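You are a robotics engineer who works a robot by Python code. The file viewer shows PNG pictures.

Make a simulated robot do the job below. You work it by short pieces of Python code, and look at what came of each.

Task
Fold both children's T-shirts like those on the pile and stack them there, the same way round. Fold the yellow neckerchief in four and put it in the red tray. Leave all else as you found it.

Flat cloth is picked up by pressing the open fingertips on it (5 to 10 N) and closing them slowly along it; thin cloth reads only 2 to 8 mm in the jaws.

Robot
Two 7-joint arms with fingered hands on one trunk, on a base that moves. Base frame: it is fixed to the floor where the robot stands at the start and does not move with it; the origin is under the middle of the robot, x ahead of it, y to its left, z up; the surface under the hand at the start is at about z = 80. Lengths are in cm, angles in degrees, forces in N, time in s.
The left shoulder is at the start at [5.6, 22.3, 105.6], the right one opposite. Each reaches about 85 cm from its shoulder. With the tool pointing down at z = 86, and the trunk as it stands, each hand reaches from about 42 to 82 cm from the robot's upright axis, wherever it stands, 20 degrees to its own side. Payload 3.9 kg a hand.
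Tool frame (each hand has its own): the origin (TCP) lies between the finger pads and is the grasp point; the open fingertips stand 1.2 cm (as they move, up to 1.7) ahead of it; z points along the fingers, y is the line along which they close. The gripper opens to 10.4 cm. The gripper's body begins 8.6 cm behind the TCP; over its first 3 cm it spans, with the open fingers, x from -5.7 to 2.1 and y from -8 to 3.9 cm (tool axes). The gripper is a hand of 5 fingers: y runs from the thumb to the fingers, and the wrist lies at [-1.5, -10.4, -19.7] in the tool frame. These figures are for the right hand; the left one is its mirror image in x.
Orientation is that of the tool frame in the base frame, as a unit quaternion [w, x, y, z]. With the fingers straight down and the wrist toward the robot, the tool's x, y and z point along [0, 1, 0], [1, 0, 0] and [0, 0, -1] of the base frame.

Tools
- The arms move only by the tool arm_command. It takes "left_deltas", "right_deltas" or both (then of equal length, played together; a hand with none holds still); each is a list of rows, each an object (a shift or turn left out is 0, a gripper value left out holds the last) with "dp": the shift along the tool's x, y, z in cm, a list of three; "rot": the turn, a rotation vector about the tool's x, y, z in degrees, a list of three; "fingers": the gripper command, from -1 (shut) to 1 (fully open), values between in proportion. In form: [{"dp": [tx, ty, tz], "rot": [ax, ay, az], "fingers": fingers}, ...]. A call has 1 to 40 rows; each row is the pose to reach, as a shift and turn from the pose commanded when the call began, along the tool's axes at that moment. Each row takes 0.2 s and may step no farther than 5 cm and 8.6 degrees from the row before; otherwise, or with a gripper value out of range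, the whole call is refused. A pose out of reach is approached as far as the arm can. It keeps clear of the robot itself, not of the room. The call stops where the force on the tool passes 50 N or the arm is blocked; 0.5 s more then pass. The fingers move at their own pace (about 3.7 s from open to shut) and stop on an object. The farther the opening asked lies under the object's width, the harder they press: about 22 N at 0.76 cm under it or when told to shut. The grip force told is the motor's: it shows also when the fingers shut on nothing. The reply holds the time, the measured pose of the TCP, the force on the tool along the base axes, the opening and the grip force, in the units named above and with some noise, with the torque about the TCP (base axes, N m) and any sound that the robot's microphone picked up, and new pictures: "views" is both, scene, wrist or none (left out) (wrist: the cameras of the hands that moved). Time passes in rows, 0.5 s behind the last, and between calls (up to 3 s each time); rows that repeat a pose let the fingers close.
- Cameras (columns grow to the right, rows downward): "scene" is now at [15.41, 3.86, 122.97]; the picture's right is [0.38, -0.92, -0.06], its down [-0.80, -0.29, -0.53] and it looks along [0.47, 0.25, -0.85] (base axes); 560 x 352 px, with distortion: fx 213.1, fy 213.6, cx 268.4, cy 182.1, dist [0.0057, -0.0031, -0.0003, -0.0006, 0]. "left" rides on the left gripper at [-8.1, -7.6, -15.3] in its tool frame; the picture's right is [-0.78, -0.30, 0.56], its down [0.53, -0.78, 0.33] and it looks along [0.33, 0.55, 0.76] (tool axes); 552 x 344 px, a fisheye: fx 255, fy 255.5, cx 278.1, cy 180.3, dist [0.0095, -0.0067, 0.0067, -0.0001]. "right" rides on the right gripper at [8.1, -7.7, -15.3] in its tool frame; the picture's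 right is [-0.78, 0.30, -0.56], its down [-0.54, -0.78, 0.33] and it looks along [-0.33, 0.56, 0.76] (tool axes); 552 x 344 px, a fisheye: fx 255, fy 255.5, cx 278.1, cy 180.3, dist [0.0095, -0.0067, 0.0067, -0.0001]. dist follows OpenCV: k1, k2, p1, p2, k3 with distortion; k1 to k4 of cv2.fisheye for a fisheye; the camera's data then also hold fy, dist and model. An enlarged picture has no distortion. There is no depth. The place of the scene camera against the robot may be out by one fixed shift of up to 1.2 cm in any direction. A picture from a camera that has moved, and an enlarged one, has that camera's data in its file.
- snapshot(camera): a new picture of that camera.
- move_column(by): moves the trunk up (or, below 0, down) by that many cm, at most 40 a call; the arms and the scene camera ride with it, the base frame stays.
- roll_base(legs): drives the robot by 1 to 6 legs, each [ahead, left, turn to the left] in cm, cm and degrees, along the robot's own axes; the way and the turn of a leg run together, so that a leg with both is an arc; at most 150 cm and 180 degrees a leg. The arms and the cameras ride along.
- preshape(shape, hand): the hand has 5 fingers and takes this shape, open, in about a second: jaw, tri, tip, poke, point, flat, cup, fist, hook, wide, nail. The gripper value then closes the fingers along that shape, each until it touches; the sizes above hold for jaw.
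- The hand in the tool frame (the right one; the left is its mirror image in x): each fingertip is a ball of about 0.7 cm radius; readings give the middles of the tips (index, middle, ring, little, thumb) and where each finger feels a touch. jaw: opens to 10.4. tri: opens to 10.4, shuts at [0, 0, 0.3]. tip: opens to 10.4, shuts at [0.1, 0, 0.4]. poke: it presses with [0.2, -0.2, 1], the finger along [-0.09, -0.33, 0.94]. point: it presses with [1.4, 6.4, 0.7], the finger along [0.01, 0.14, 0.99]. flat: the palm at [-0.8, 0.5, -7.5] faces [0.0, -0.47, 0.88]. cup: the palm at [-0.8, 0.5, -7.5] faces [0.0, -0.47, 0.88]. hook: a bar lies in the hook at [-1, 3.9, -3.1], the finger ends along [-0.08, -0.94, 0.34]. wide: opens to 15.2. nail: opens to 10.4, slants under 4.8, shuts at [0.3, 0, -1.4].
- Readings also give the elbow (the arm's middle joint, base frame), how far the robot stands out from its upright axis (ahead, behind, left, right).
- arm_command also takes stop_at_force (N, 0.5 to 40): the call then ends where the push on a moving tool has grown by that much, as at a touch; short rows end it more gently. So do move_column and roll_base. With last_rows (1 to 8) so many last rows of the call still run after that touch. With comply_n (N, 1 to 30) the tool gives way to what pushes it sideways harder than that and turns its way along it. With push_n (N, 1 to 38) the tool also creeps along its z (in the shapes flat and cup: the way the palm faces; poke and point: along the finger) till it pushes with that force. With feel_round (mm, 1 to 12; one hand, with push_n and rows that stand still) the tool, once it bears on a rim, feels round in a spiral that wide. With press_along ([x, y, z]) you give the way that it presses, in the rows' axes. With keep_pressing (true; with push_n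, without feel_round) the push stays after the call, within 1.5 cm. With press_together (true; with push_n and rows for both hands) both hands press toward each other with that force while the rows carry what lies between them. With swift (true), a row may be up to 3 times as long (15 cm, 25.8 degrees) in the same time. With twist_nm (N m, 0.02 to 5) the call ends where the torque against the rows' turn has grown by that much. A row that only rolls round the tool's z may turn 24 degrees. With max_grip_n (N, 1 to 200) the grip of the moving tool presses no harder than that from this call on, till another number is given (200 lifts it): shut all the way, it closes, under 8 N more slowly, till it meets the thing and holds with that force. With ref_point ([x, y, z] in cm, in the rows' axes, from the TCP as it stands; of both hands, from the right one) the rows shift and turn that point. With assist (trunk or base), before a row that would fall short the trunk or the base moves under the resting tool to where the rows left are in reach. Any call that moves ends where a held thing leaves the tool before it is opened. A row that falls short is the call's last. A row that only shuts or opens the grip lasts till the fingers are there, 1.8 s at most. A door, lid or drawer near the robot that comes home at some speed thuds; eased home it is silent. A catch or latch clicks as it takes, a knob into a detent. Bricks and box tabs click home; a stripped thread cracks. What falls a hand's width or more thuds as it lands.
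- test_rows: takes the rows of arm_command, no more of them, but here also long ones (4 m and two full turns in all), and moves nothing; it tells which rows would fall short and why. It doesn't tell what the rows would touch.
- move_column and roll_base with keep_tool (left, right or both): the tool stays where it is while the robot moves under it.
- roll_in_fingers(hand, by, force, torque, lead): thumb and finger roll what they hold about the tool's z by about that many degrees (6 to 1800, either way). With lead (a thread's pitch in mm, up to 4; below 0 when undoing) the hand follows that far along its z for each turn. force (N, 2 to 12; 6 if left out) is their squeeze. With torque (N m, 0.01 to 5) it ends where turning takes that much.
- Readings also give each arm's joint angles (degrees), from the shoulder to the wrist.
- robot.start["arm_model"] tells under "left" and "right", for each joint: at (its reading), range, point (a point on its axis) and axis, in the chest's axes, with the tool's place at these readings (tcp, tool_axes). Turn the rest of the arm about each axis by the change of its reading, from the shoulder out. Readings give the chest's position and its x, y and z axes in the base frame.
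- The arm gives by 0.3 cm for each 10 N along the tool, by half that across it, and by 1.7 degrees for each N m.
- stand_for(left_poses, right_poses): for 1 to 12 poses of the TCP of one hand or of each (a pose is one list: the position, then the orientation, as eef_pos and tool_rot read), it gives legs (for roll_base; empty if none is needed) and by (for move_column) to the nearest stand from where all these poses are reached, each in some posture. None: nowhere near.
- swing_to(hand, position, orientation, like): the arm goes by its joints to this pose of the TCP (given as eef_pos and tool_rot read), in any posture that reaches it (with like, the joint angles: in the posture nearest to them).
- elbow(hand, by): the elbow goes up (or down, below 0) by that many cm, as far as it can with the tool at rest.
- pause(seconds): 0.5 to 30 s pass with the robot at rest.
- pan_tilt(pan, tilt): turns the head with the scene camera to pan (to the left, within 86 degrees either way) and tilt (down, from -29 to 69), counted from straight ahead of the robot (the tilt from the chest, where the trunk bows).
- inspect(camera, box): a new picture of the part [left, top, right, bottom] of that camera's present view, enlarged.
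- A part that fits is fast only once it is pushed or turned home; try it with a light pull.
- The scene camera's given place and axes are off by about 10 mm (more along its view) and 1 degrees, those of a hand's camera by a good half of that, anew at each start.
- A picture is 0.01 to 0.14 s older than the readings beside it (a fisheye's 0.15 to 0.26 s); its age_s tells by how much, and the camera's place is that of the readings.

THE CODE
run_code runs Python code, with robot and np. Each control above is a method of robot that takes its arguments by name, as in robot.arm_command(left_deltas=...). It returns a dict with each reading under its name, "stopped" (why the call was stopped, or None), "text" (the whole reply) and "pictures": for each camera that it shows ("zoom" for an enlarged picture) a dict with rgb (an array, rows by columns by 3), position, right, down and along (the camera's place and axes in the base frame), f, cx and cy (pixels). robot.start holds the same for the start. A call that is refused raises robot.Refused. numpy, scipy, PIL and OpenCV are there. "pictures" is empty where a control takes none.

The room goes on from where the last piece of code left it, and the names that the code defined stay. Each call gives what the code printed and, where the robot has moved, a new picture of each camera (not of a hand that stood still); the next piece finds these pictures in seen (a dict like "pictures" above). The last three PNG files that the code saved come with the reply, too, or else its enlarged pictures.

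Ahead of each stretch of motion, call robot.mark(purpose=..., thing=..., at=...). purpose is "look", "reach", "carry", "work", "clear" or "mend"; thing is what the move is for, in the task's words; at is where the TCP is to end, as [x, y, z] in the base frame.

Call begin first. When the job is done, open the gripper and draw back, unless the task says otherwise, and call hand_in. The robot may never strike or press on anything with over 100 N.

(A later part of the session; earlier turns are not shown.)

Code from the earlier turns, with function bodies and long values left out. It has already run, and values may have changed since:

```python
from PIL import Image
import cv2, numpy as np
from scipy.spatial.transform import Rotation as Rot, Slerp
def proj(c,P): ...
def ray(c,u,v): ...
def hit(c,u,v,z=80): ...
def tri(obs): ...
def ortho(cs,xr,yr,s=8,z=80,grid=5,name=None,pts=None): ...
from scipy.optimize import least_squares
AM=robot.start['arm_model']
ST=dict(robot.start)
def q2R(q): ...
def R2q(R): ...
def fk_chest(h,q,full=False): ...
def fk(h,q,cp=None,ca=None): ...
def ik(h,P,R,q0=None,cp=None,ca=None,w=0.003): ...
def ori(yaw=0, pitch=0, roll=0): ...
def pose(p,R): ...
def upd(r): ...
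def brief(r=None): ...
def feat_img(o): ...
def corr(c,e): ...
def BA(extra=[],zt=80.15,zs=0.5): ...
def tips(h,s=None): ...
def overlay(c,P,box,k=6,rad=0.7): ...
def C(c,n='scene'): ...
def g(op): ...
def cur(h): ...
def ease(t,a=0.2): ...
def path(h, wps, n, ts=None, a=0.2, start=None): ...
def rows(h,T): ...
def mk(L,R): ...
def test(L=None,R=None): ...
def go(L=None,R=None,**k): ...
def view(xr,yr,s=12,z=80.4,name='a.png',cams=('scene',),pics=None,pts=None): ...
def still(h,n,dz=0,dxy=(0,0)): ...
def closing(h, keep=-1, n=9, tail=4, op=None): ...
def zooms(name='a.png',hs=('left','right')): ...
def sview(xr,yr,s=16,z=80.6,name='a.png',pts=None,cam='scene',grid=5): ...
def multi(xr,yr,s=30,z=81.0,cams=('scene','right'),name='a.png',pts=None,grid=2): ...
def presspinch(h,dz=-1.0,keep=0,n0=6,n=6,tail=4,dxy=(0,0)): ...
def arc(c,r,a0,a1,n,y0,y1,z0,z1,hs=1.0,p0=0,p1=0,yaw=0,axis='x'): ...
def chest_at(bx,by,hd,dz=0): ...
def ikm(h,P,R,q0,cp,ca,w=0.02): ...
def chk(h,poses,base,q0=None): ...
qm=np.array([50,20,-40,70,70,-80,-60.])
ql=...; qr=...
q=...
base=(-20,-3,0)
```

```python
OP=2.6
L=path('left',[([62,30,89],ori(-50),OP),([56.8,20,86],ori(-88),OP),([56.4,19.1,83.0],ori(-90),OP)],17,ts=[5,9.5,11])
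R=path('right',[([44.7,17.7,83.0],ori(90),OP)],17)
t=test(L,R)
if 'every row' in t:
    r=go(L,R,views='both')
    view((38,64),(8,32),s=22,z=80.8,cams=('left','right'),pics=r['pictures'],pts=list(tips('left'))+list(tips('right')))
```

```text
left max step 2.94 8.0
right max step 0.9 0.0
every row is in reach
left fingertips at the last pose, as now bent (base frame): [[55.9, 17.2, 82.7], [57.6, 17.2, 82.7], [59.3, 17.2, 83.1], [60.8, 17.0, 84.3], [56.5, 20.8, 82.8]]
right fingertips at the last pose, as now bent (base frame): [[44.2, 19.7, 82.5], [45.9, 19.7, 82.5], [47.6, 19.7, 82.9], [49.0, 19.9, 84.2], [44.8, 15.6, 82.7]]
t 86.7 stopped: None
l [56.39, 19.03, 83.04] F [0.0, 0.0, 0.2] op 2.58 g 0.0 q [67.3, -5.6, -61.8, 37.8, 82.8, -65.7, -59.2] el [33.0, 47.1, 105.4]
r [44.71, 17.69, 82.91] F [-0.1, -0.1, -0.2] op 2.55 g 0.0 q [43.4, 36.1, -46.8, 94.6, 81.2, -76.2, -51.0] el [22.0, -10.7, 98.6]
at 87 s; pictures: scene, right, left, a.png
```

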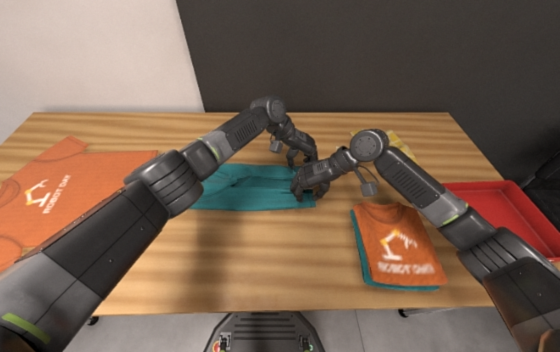

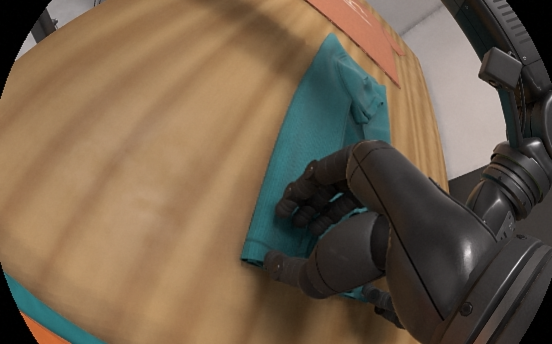

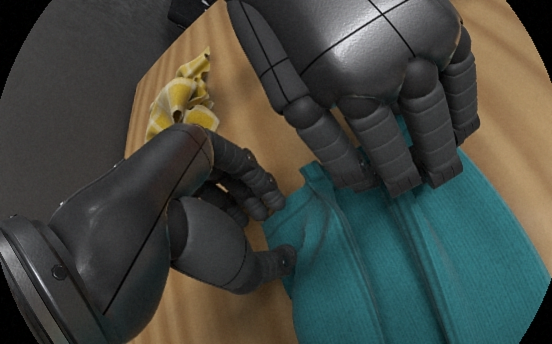

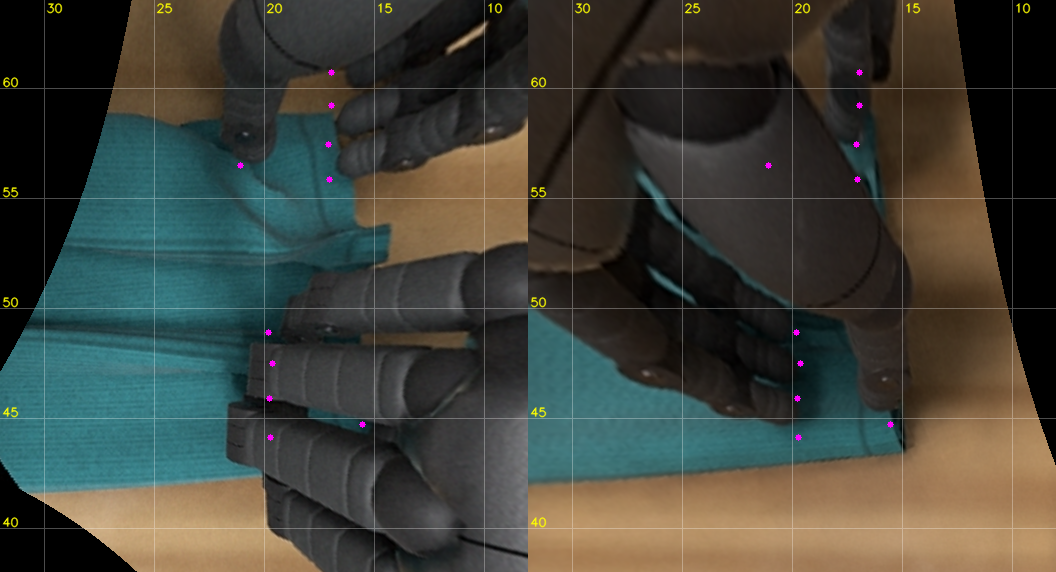

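```python
robot.mark(purpose='work', thing="teal T-shirt, pinch hem", at=[44.7,19.2,81.5])
r=go(presspinch('left',dz=-1.1,keep=-1.5,dxy=(0,0.3)),presspinch('right',dz=-1.1,keep=1.2,dxy=(0,0.4)),push_n=7,views='wrist'); print(tips('left'),tips('right'))
zooms('b.png')
z1=sview((30,64),(10,64),s=18,pts=list(tips('left'))+list(tips('right')))
```

```text
t 90.4 stopped: None
l [56.34, 20.79, 81.49] F [-0.9, -1.6, 7.9] op 0.62 g 21.7 q [65.3, -3.6, -60.7, 38.4, 82.8, -65.4, -61.7] el [32.6, 48.2, 104.4]
r [44.76, 19.45, 81.5] F [0.1, -1.1, 7.1] op 0.57 g 21.8 q [42.9, 33.5, -48.1, 92.7, 79.2, -74.5, -51.2] el [22.4, -9.4, 97.7]
[[55.83 19.62 81.11]
 [57.46 19.98 81.24]
 [59.1  20.33 81.53]
 [60.64 20.14 82.76]
 [56.15 20.78 81.57]] [[44.1  20.61 81.11]
 [45.86 20.53 81.18]
 [47.59 20.1  81.45]
 [49.06 20.13 82.79]
 [44.55 19.08 81.4 ]]
at 91 s; pictures: scene, right, left, b.png, a.png
```

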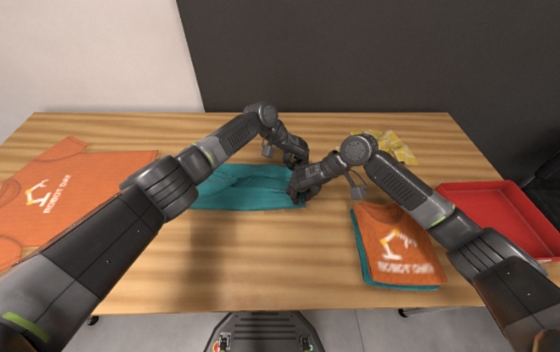

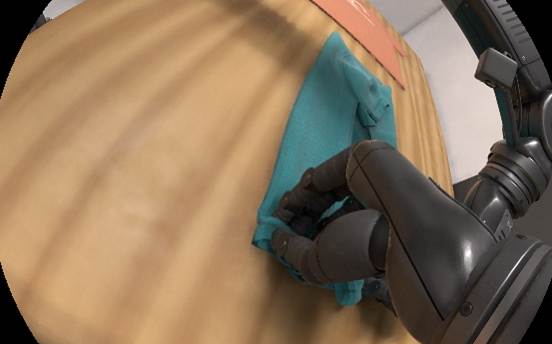

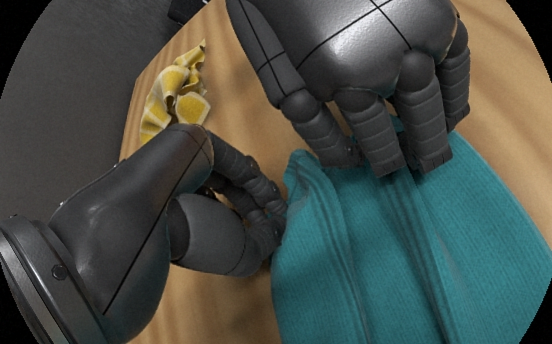

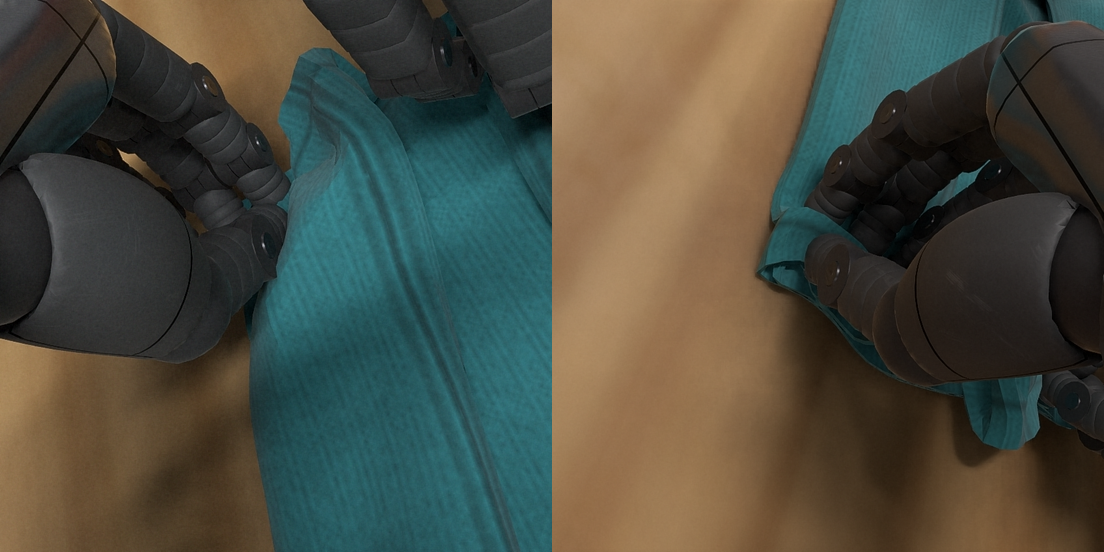

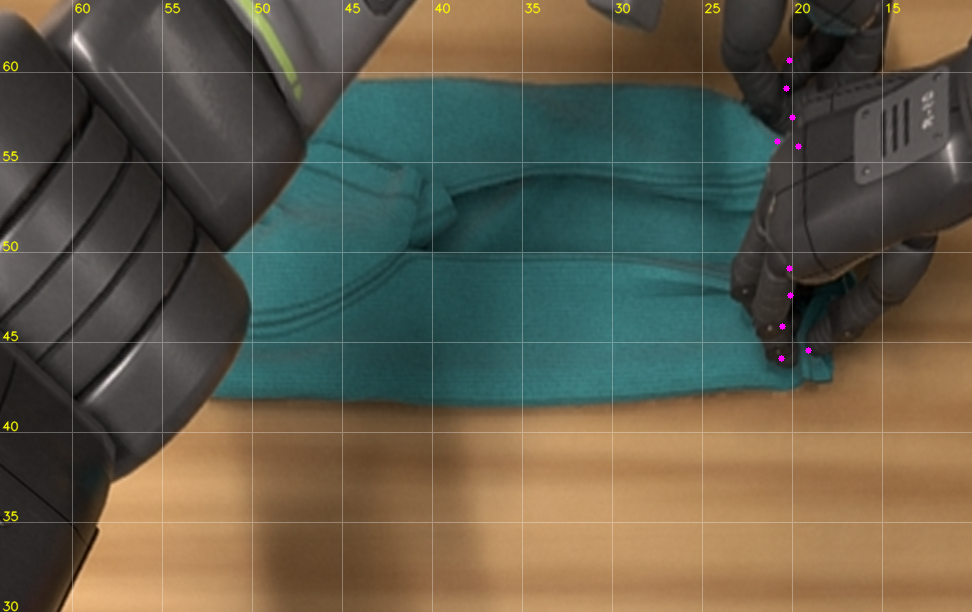

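```python
robot.mark(purpose='work', thing="teal T-shirt, fold hem up to the collar", at=[44.7,53.0,83.8])
L=path('left',arc(37.3,16.5,180,0,8,56.4,56.5,81.5,84.0,0.85,0,18,yaw=-90,axis='y'),22,ts=np.arange(1,9))
R=path('right',arc(36.2,16.7,180,0,8,44.8,44.6,81.5,83.8,0.85,0,0,yaw=90,axis='y'),22,ts=np.arange(1,9))
t=test(L,R)
if 'every row' in t:
    r=go(L,R,views='both')
    zooms('b.png')
    z1=sview((34,66),(28,68),s=22,z=81.5,pts=list(tips('left'))+list(tips('right')))
```

```text
left max step 2.97 1.0
right max step 3.0 0.2
every row is in reach
left fingertips at the last pose, as now bent (base frame): [[56.1, 52.7, 83.9], [57.8, 53.2, 83.8], [59.5, 53.6, 84.0], [61.0, 53.6, 85.2], [56.5, 54.0, 84.0]]
right fingertips at the last pose, as now bent (base frame): [[44.0, 54.0, 82.8], [45.8, 54.0, 82.8], [47.5, 53.4, 83.2], [49.0, 53.5, 84.3], [44.5, 52.5, 83.1]]
t 96.5 stopped: None
l [56.73, 53.96, 83.9] F [-0.4, 0.1, 0.3] op 0.53 g 21.7 q [59.0, 31.5, -44.1, 41.0, 106.5, -87.1, -94.2] el [28.0, 68.0, 103.7]
r [44.62, 53.05, 83.17] F [0.6, 0.0, 0.5] op 0.48 g 21.8 q [71.0, -10.6, -87.0, 56.7, 85.9, -51.0, -29.3] el [32.8, 15.4, 106.8]
at 97 s; pictures: scene, right, left, b.png, a.png
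```

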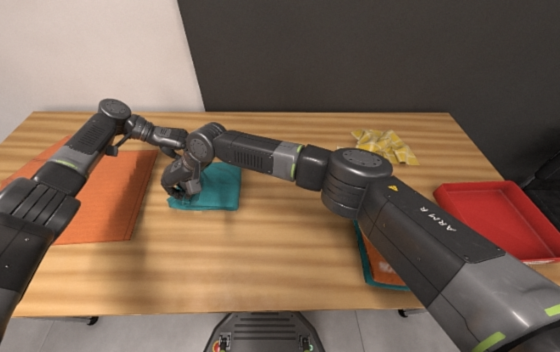

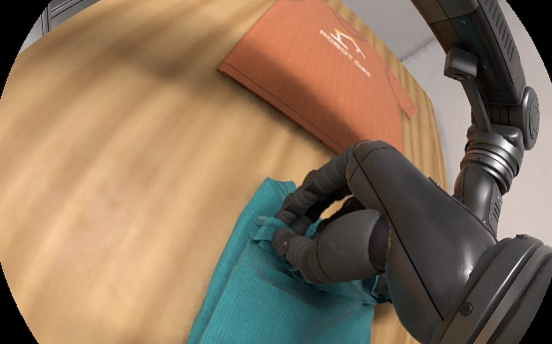

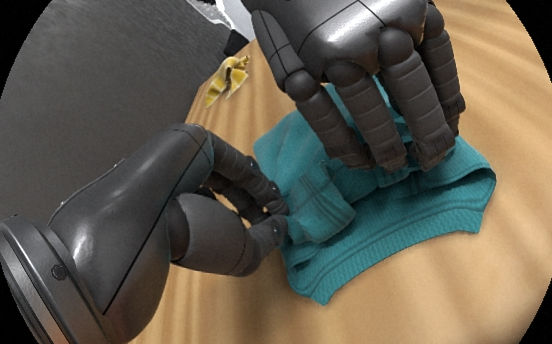

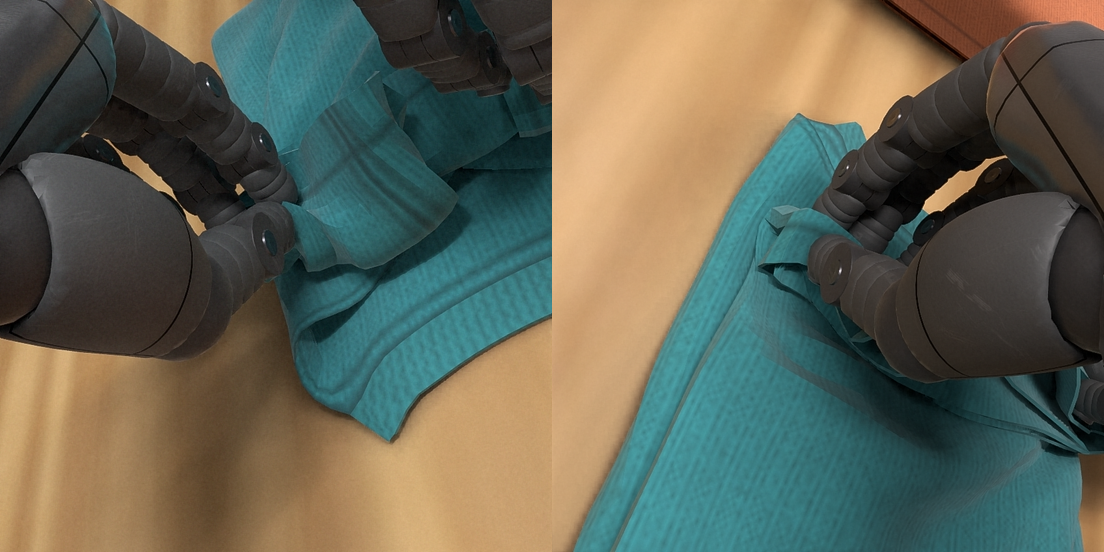

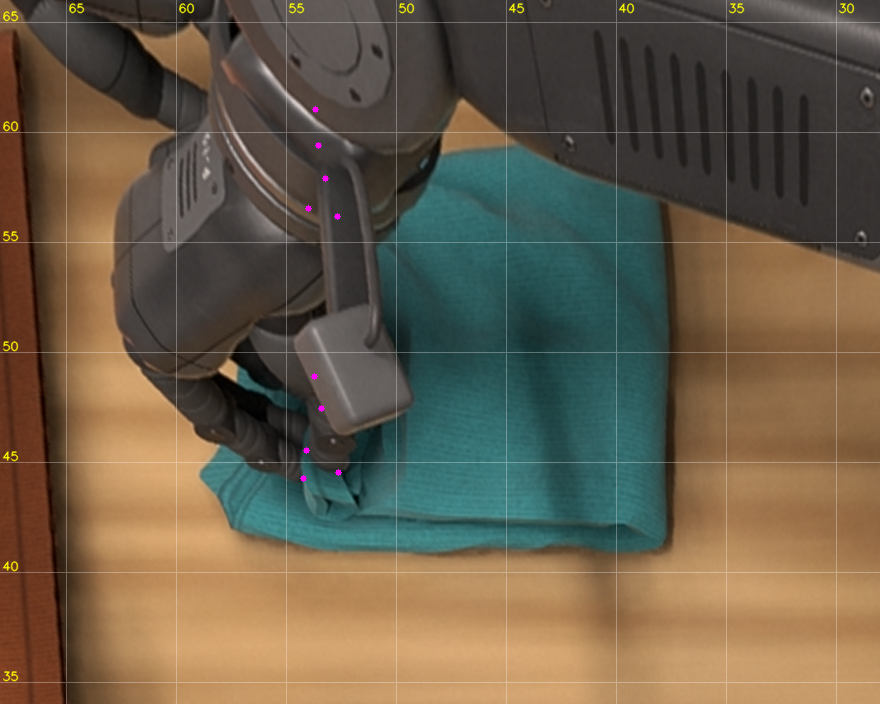

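```python
robot.mark(purpose='clear', thing="teal T-shirt", at=[44,54,92])
L=path('left',[([56.6,54.7,83.7],ori(-90,6),1.9),([56.6,57.0,83.7],ori(-90,0),1.9),([57,57.5,88],ori(-90,0),2.4),([57.5,55,92],ori(-90,0),2.6)],16,ts=[5,8,11,14],a=0.1)
R=path('right',[([44.6,53.8,83.2],ori(90,3),1.9),([44.6,56.2,83.4],ori(90,6),1.9),([44,55.5,88],ori(80,3),2.4),([42,44,92],ori(55,0),2.6)],16,ts=[5,8,11,16],a=0.1)
t=test(L,R)
if 'every row' in t:
    r=go(L,R,views='both')
    z1=sview((34,66),(28,68),s=22,z=81.5)
```

```text
left max step 1.74 2.2
right max step 3.34 5.6
every row is in reach
left fingertips at the last pose, as now bent (base frame): [[56.9, 53.8, 91.6], [58.6, 54.3, 91.7], [60.3, 54.6, 92.0], [61.8, 54.3, 93.2], [57.3, 55.0, 92.1]]
right fingertips at the last pose, as now bent (base frame): [[42.3, 45.0, 91.6], [43.4, 44.1, 91.6], [44.6, 42.6, 92.0], [45.9, 41.9, 93.2], [41.7, 43.6, 91.9]]
t 101.4 stopped: None
l [57.47, 55.0, 91.98] F [-0.4, -0.1, -0.1] op 2.44 g 0.0 q [68.9, 35.4, -51.2, 55.4, 96.8, -90.0, -75.6] el [29.1, 69.7, 108.4]
r [42.03, 43.92, 92.05] F [0.0, -0.3, -0.1] op 2.6 g 0.0 q [82.5, 9.1, -90.7, 99.2, 57.0, -60.1, 41.8] el [35.2, 4.2, 112.7]
at 101 s; pictures: scene, right, left, a.png
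```

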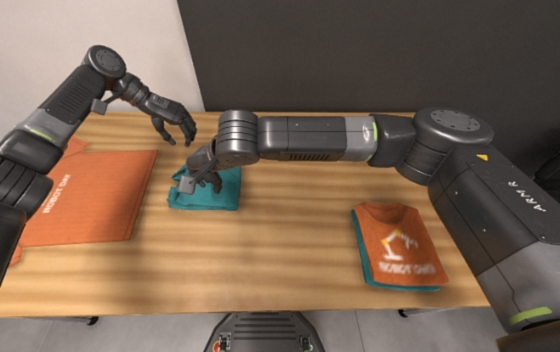

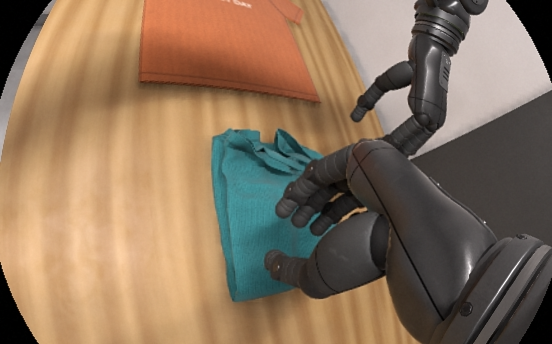

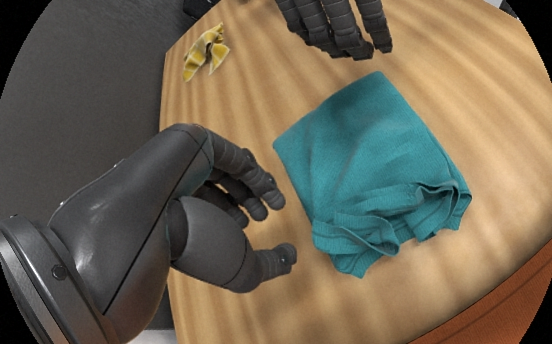

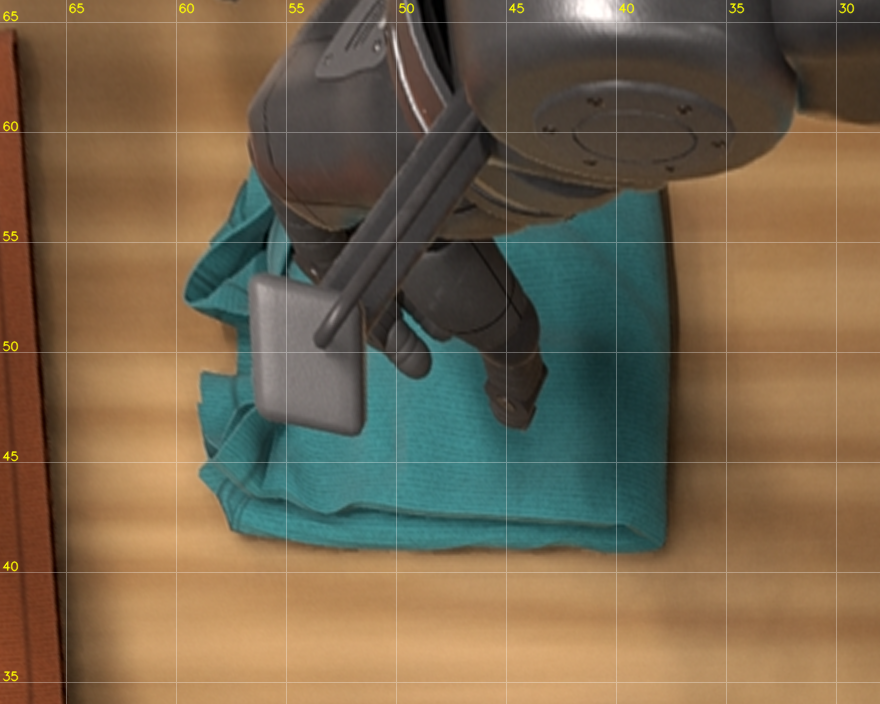

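```python
def drive(x,y,hd,**k):
    b=np.array(ST['robot x, y, heading']); th=np.radians(hd-b[2])
    d=Rot.from_euler('z',-np.radians(b[2])-th/2).apply([x-b[0],y-b[1],0])[:2]/np.sinc(th/2/np.pi)
    r=upd(robot.roll_base(legs=[[float(d[0]),float(d[1]),float(np.degrees(th))]],**k)); brief(); print('base',ST['robot x, y, heading']); return r
def height(c1,c2,xr,yr,zs=np.arange(80,86,0.1),s=20):
    out=[]
    for z in zs:
        A=[]
        for c in (c1,c2):
            a=ortho(c,xr,yr,s=s,z=z,grid=0).astype(np.float32).mean(2); a=cv2.GaussianBlur(a,(0,0),2)-cv2.GaussianBlur(a,(0,0),12); A.append(a.ravel())
        out.append(np.corrcoef(*A)[0,1])
    i=int(np.nanargmax(out)); return round(float(zs[i]),2),round(float(out[i]),2)
zl=sview((38,62),(34,62),s=22,z=82,cam='left',name='b.png',grid=2); zs_=z1; zr=sview((38,62),(34,62),s=22,z=82,cam='right',name='c.png',grid=2)
robot.mark(purpose='reach', thing="teal T-shirt, closed end", at=[43.5,38.8,82])
r=drive(0,57,-32)
z1=sview((34,66),(28,68),s=22,z=82)
```

```text
t 103.8 stopped: None
l [61.76, 48.24, 91.98] F [0.0, -0.1, 0.1] op 2.44 g 0.1 q [68.8, 35.6, -51.2, 55.9, 96.7, -89.7, -75.6] el [45.2, 75.7, 108.3]
r [42.74, 46.82, 92.01] F [0.1, -0.1, -0.2] op 2.6 g 0.0 q [82.5, 9.1, -90.7, 99.2, 57.0, -60.0, 41.7] el [16.1, 16.5, 112.6]
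base [0.62, 56.15, -31.6]
at 104 s; pictures: scene, right, left, b.png, c.png, a.png
```

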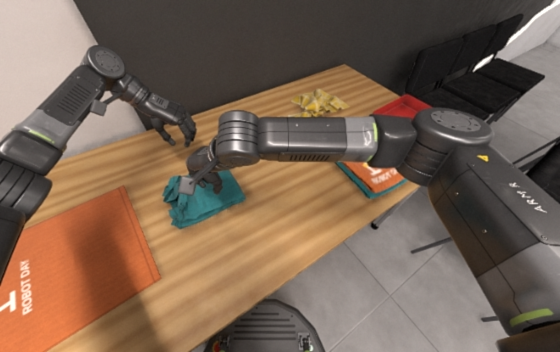

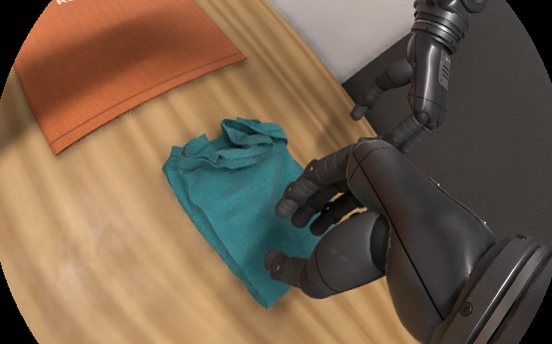

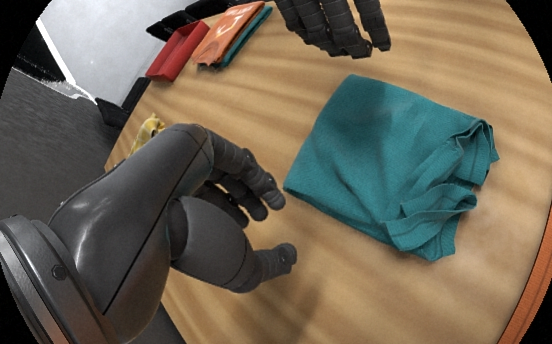

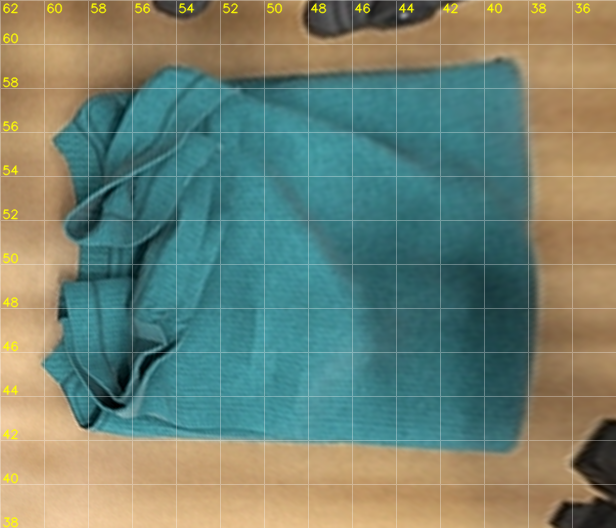

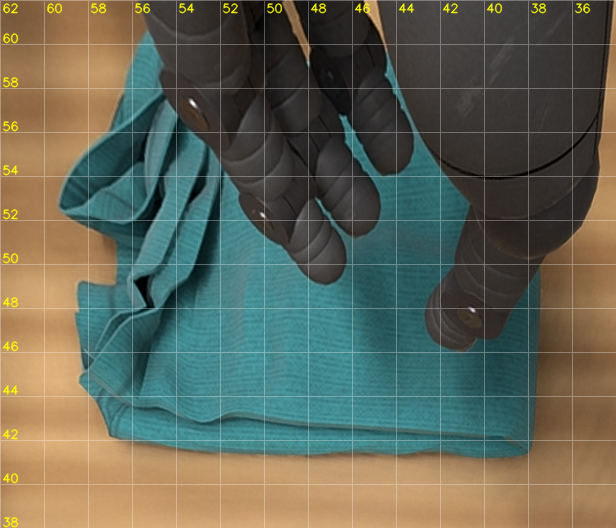

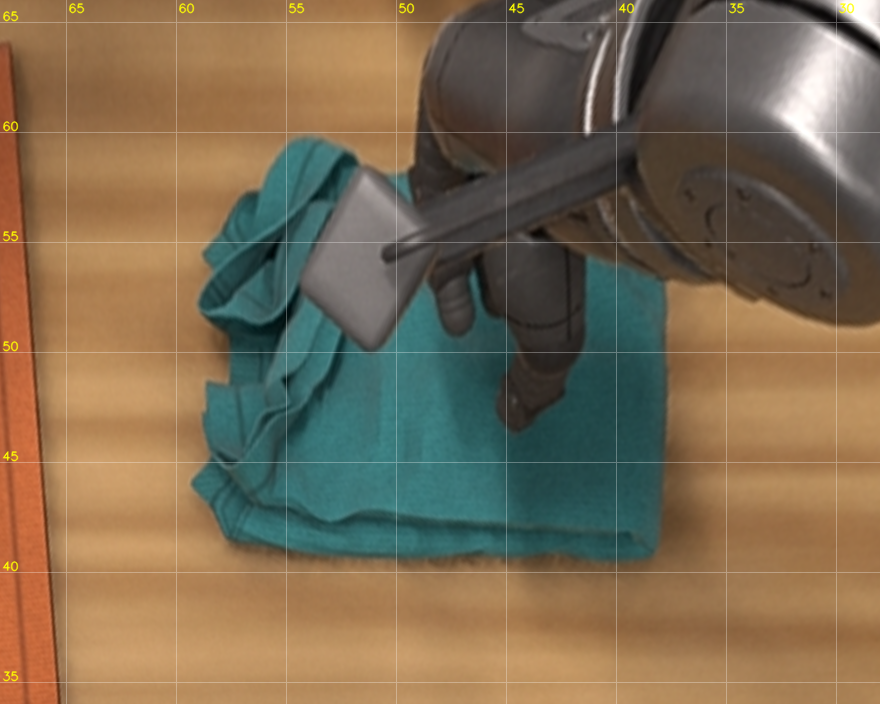

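```python
OP=2.5
oL=ori(-114,-9,-7); oR=ori(-66,-9,7)
L=path('left',[([58.5,40,88],ori(-116,-6,-5),OP),([56.9,38.8,83.6],oL,OP)],17,ts=[3,4])
R=path('right',[([43.0,39.8,88],ori(-60,-6,5),OP),([43.9,38.8,83.6],oR,OP)],17,ts=[3,4])
t=test(L,R)
if 'every row' in t:
    r=go(L,R,views='both')
    view((38,64),(30,52),s=24,z=81.5,cams=('left','right'),pics=r['pictures'],pts=list(tips('left'))+list(tips('right')))
    print(tips('left'),tips('right'))
```

```text
left max step 1.45 1.2
right max step 1.39 8.2
every row is in reach
left fingertips at the last pose, as now bent (base frame): [[55.5, 37.3, 82.9], [57.1, 36.6, 82.7], [58.7, 35.9, 82.9], [59.9, 34.9, 83.9], [57.7, 40.6, 83.6]]
right fingertips at the last pose, as now bent (base frame): [[45.3, 37.3, 83.0], [43.7, 36.6, 82.8], [42.1, 35.9, 83.0], [40.9, 34.9, 83.9], [43.1, 40.6, 83.6]]
t 107.6 stopped: None
l [56.83, 38.7, 83.6] F [0.4, 0.2, -0.2] op 2.44 g 0.1 q [67.2, 19.6, -58.3, 47.0, 85.3, -81.5, -60.7] el [43.5, 66.8, 105.9]
r [43.9, 38.65, 83.58] F [-0.3, -0.4, 0.0] op 2.6 g 0.1 q [68.5, 1.4, -86.7, 84.8, 38.4, -97.5, 117.5] el [16.6, 21.4, 105.1]
[[55.4  37.23 82.88]
 [56.98 36.5  82.71]
 [58.59 35.81 82.93]
 [59.79 34.9  83.91]
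 [57.56 40.54 83.69]] [[45.3  37.17 82.96]
 [43.71 36.48 82.7 ]
 [42.19 35.73 82.94]
 [40.87 34.78 83.88]
 [43.17 40.51 83.69]]
at 108 s; pictures: scene, right, left, a.png
```

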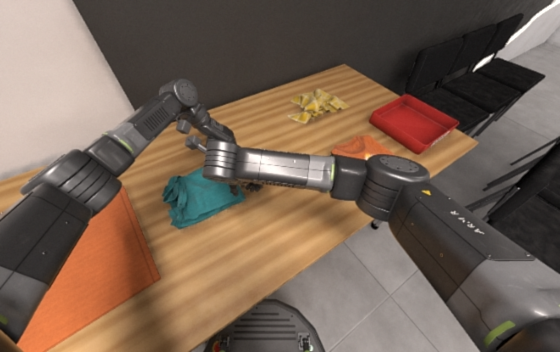

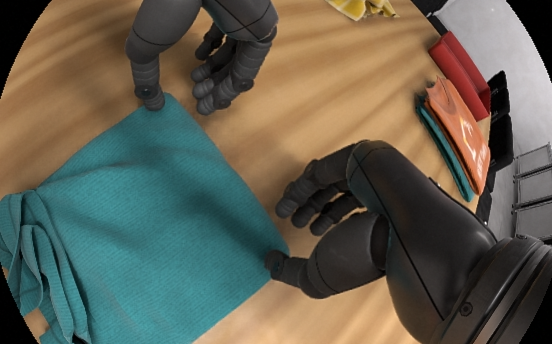

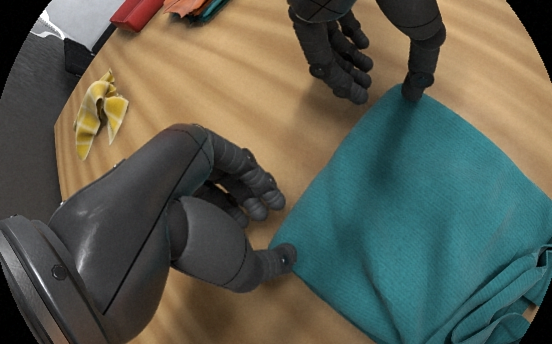

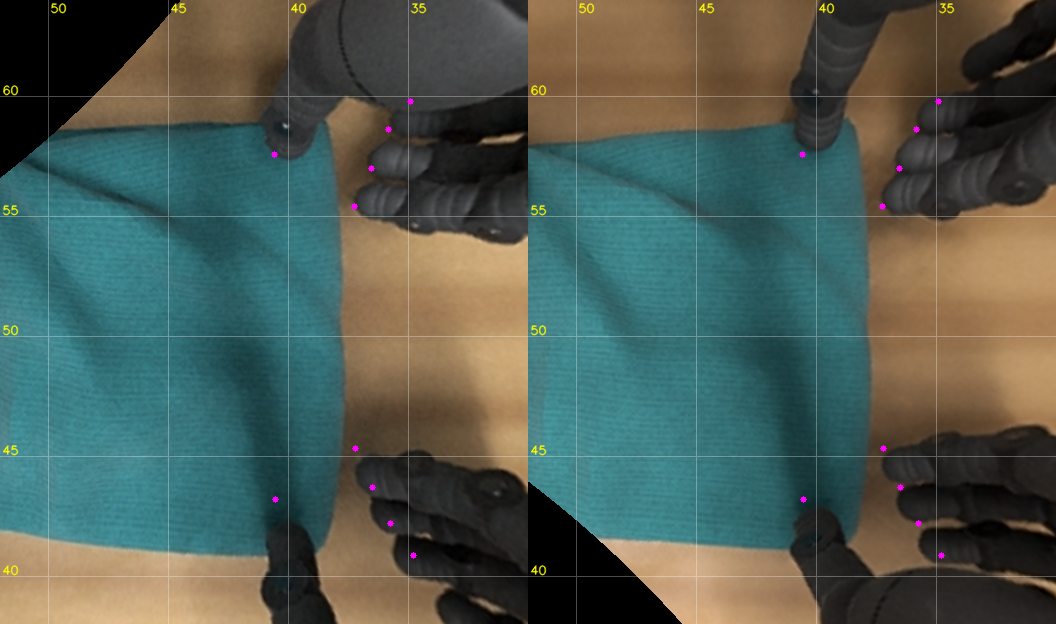

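```python
robot.mark(purpose='reach', thing="teal T-shirt, pinch closed end", at=[43.9,39,81.8])
r=go(presspinch('left',dz=-1.4,keep=0,dxy=(-0.4,0.45)),presspinch('right',dz=-1.4,keep=0,dxy=(-0.1,0.35)),push_n=6,views='wrist'); print(tips('left'),tips('right'))
zooms('b.png')
```

```text
t 111.8 stopped: None
l [56.41, 39.23, 81.61] F [-0.6, -1.0, 6.0] op 0.46 g 22.0 q [65.0, 19.9, -58.0, 47.2, 84.8, -79.8, -61.9] el [43.1, 67.3, 104.8]
r [43.87, 39.23, 81.47] F [-1.0, -1.3, 6.4] op 0.76 g 21.3 q [66.3, 0.2, -87.8, 82.3, 36.4, -95.7, 118.0] el [16.5, 22.3, 103.9]
[[55.47 38.63 81.08]
 [57.09 38.2  81.09]
 [58.74 37.71 81.12]
 [60.1  36.81 82.13]
 [56.38 39.56 81.7 ]] [[44.97 38.3  80.96]
 [43.3  37.85 80.91]
 [41.55 37.58 81.05]
 [40.19 36.61 81.92]
 [43.9  39.64 81.56]]
at 112 s; pictures: scene, right, left, b.png
```

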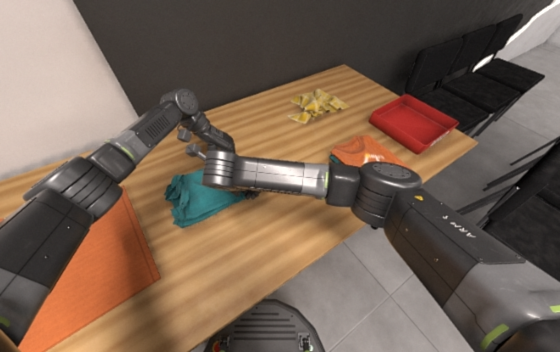

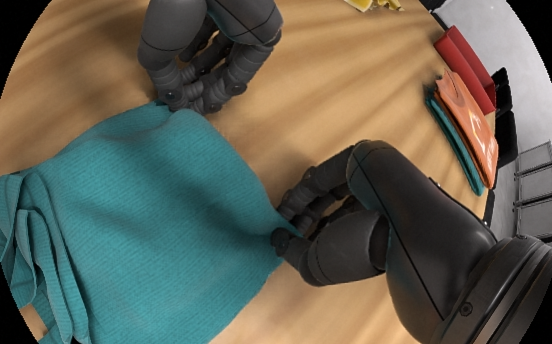

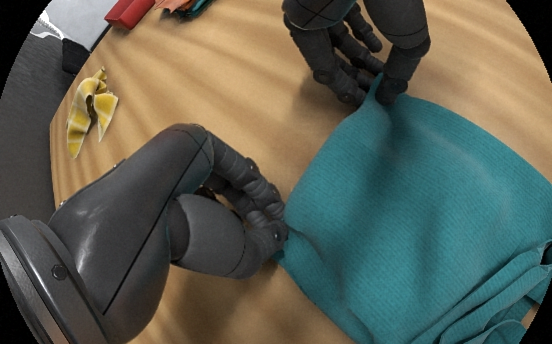

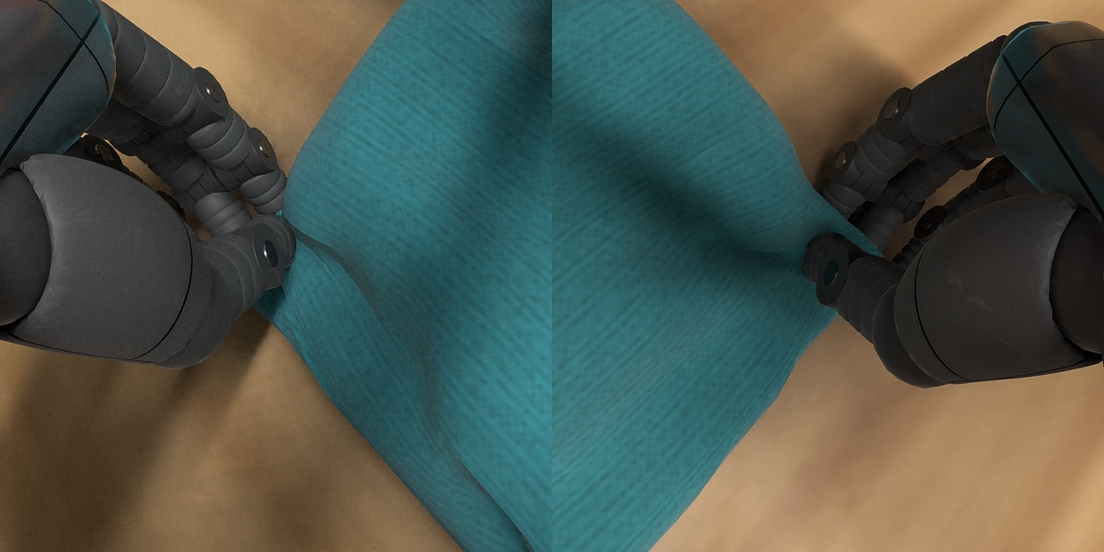

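```python
def setpair():
    global PAIR
    pl,Rl=cur('left'); pr,Rr=cur('right'); d=pl-pr; psi=np.degrees(np.arctan2(d[1],d[0]))-90
    Z=Rot.from_euler('z',-psi,degrees=True); PAIR={'left':Z*Rl,'right':Z*Rr}
    print('centre',(pl+pr)/2,'psi',round(psi,1),'spacing',round(np.linalg.norm(d),2))
def pairwp(c,psi,phi,sp,op=None):
    Z=Rot.from_euler('z',psi,degrees=True); M=Z*Rot.from_euler('y',-phi,degrees=True); c=np.array(c,float); e=Z.apply([0,sp/2,0])
    return (c+e,M*PAIR['left'],op),(c-e,M*PAIR['right'],op)
def pairpath(W,n,ts=None,a=0.2):
    w=[pairwp(*x) for x in W]
    if ts is None:
        c=[(cur('left')[0]+cur('right')[0])/2]+[np.array(x[0],float) for x in W]; ts=np.cumsum([max(np.linalg.norm(c[i+1]-c[i]),1) for i in range(len(W))])
    return path('left',[x[0] for x in w],n,ts,a),path('right',[x[1] for x in w],n,ts,a)
setpair()
robot.mark(purpose='carry', thing="teal T-shirt, to the pile", at=[22.5,-10.2,86.5])
L,R=pairpath([((50.2,40.5,90),-90,4,13.0),((50.2,41.5,100),-86,9,13.3),((50,39,107),-70,9,13.3),((49,34,109),-51,9,13.3),((47.5,28,109.5),-32,9,13.3)],24,ts=[9,19,28,36,44])
t=test(L,R)
if 'every row' in t:
    r=go(L,R,views='both')
```

```text
centre [50.14 39.23 81.54] psi -90.0 spacing 12.54
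left max step 2.42 5.4
right max step 2.38 5.4
every row is in reach
left fingertips at the last pose, as now bent (base frame): [[51.1, 32.5, 108.8], [52.4, 33.7, 108.8], [53.6, 34.9, 108.9], [55.0, 35.5, 110.1], [50.8, 33.8, 109.2]]
right fingertips at the last pose, as now bent (base frame): [[45.3, 22.9, 108.8], [44.9, 21.2, 108.7], [44.1, 19.6, 109.0], [44.1, 18.0, 110.1], [43.6, 22.7, 109.2]]
t 117.7 stopped: None
l [51.05, 33.63, 109.13] F [-0.8, -0.8, 0.0] op 0.0 g 22.2 q [82.5, 27.3, -55.7, 92.4, 63.3, -88.0, 32.7] el [46.2, 70.0, 114.2]
r [43.92, 22.44, 109.19] F [0.3, 0.5, -0.6] op 0.53 g 10.0 q [99.7, 31.0, -81.1, 92.0, 76.7, -72.4, 41.1] el [6.9, 8.2, 122.3]
at 118 s; pictures: scene, right, left
```

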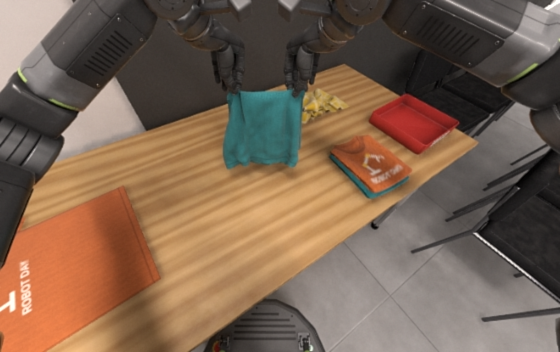

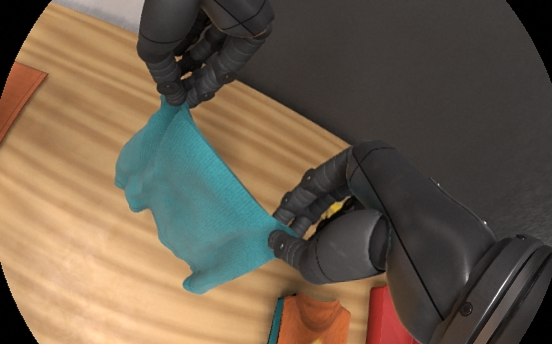

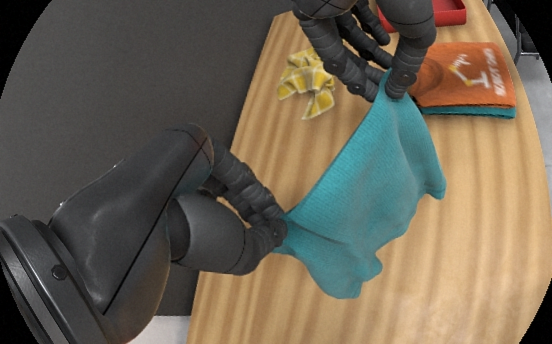

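```python
r=drive(-20,-3.5,0)
Image.fromarray(robot.inspect(camera='scene',box=[200,70,340,220])['pictures']['zoom']['rgb']).save('a.png')
print(tips('left'),tips('right'))
```

```text
t 122.5 stopped: None
l [34.38, 2.9, 109.11] F [-0.1, -0.9, 0.1] op 0.0 g 22.3 q [82.5, 27.3, -55.7, 92.3, 63.3, -88.0, 32.5] el [11.2, 31.3, 114.2]
r [34.1, -10.41, 109.16] F [0.1, 0.8, -0.7] op 0.53 g 10.6 q [99.7, 30.9, -81.2, 91.9, 76.7, -72.4, 41.1] el [9.9, -42.0, 122.3]
base [-20.85, -4.18, -0.4]
[[ 35.32   2.37 108.52]
 [ 35.36   3.66 108.66]
 [ 35.6    5.44 108.82]
 [ 36.48   6.65 110.09]
 [ 34.28   2.85 109.01]] [[ 34.92  -9.43 108.83]
 [ 35.34 -11.1  108.73]
 [ 35.5  -12.8  108.94]
 [ 36.38 -14.06 110.07]
 [ 33.54 -10.31 108.98]]
at 123 s; pictures: scene, right, left, a.png
```

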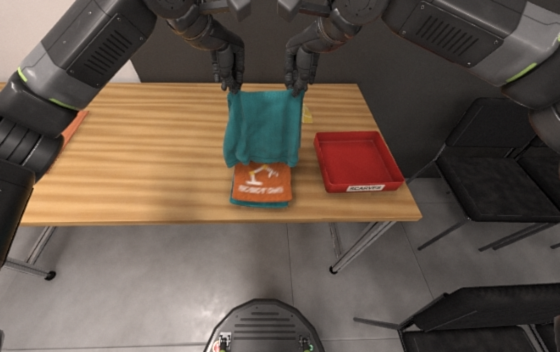

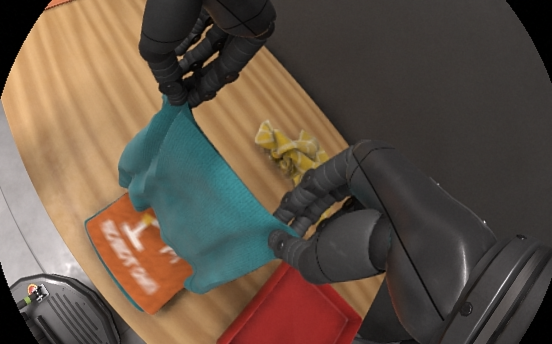

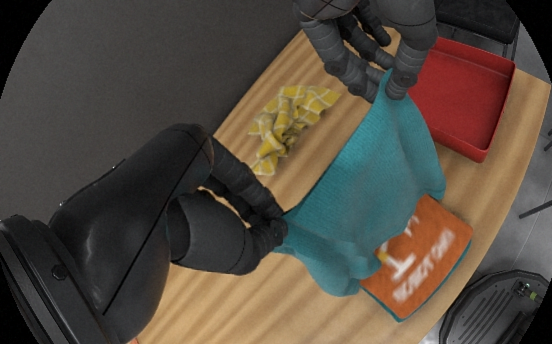

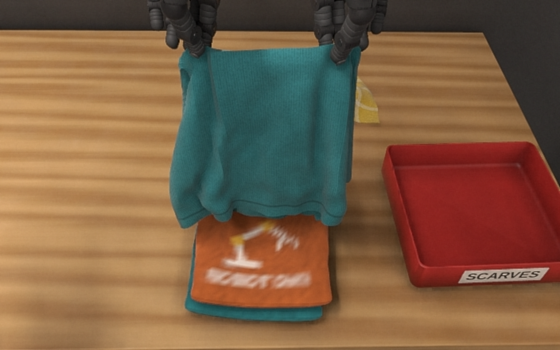

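```python
cs=C(seen['scene']); cl=C(seen['left'],'left'); cr=C(seen['right'],'right')
print('L bottom',tri([(cs,226,166),(cl,345,297)]), tri([(cs,226,166),(cr,121,186)]))
print('R bottom',tri([(cs,295,166),(cr,195,293)]), tri([(cs,295,166),(cl,441,198)]))
print('pile near corners',hit(cs,233.5,198,83.6),hit(cs,291,199,83.6))
print('chair leg',hit(cs,355,319,0),hit(cs,400,325,45),hit(cs,445,293,80),'table foot',hit(cs,333,271,0),'base front',hit(cs,260,299,20),hit(cs,205,350,20),hit(cs,320,350,20))
a=robot.inspect(camera='left',box=[270,50,470,310])['pictures']['zoom']['rgb']; b=robot.inspect(camera='right',box=[90,60,290,320])['pictures']['zoom']['rgb']
Image.fromarray(np.hstack([a,b])).save('a.png')
```

```text
L bottom (array([30.85,  7.53, 87.43]), [0.36779259221605576, 0.36779259221605637]) (array([30.43,  6.38, 87.5 ]), [0.7423766931850474, 0.7423766931850518])
R bottom (array([ 28.97, -12.78,  89.85]), [0.049858606993905694, 0.04985860699390558]) (array([ 28.52, -11.85,  89.97]), [0.8641668580998398, 0.8641668580998355])
pile near corners [22.18  4.58 83.6 ] [ 21.97 -11.8   83.6 ]
chair leg [ -1.76 -53.35   0.  ] [ -6.29 -52.77  45.  ] [ -1.46 -47.1   80.  ] table foot [ 22.7  -45.89   0.  ] base front [ 5.13 -2.35 20.  ] [-13.92  20.52  20.  ] [-14.08 -28.39  20.  ]
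at 123 s; pictures: a.png
```

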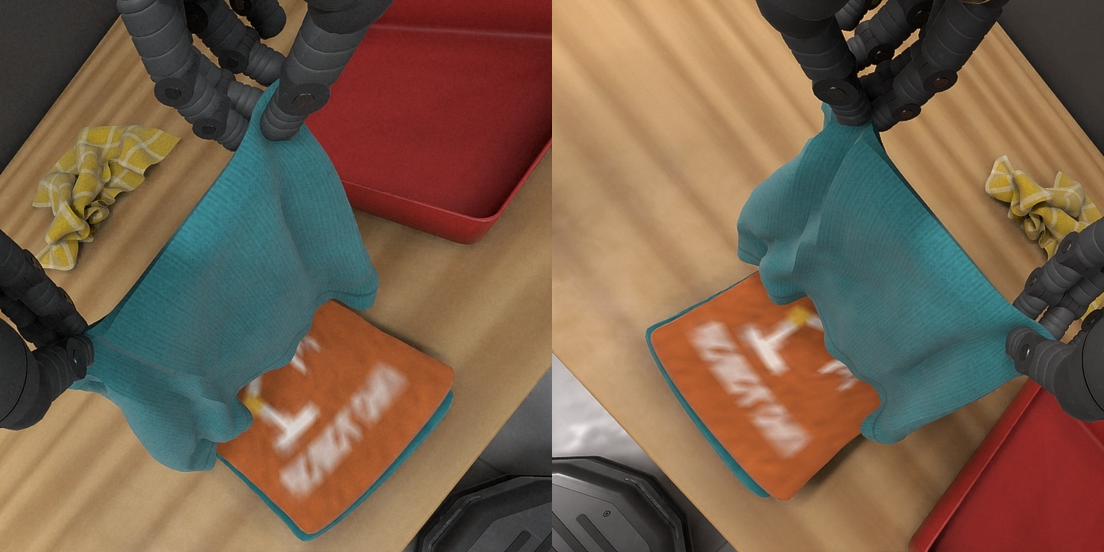

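```python
L,R=pairpath([((43,-3.9,109.0),0,9,13.3),((48,-3.9,107.6),0,9,13.3)],8)
ts=[9,15,24,36,45,49]
L,R=pairpath([((43,-3.9,109.2),0,9,13.3),((48,-3.9,107.2),0,9,13.3),((41,-3.9,102.0),0,14,13.3),((31.5,-3.9,94.2),0,24,13.3),((25,-3.9,88.6),0,31,13.3),((22.3,-3.9,86.4),0,34,13.3)],34,ts=[7,14,23,35,44,49],a=0.12)
t=test(L,R)
if 'every row' in t:
    r=go(L,R,views='both')
    z1=sview((14,52),(-22,14),s=22,z=85.2)
    zooms('b.png')
```

```text
left max step 1.99 1.4
right max step 2.03 1.4
every row is in reach
left fingertips at the last pose, as now bent (base frame): [[23.4, 2.1, 86.4], [23.2, 3.4, 86.5], [23.5, 5.1, 86.7], [23.7, 6.4, 88.1], [22.2, 2.6, 86.4]]
right fingertips at the last pose, as now bent (base frame): [[23.1, -9.7, 86.4], [23.6, -11.3, 86.6], [23.7, -13.1, 86.9], [23.9, -14.3, 88.2], [21.8, -10.6, 86.0]]
t 130.6 stopped: None
l [22.24, 2.6, 86.48] F [0.1, -0.9, 0.3] op 0.0 g 22.2 q [39.6, 41.5, -70.2, 127.6, -3.0, -66.9, 57.6] el [-2.2, 38.1, 98.1]
r [22.24, -10.63, 86.43] F [1.3, 0.3, -0.6] op 0.48 g 10.0 q [63.2, 41.3, -96.2, 126.6, -2.2, -68.7, 77.5] el [3.7, -47.0, 105.5]
at 131 s; pictures: scene, right, left, a.png, b.png
```

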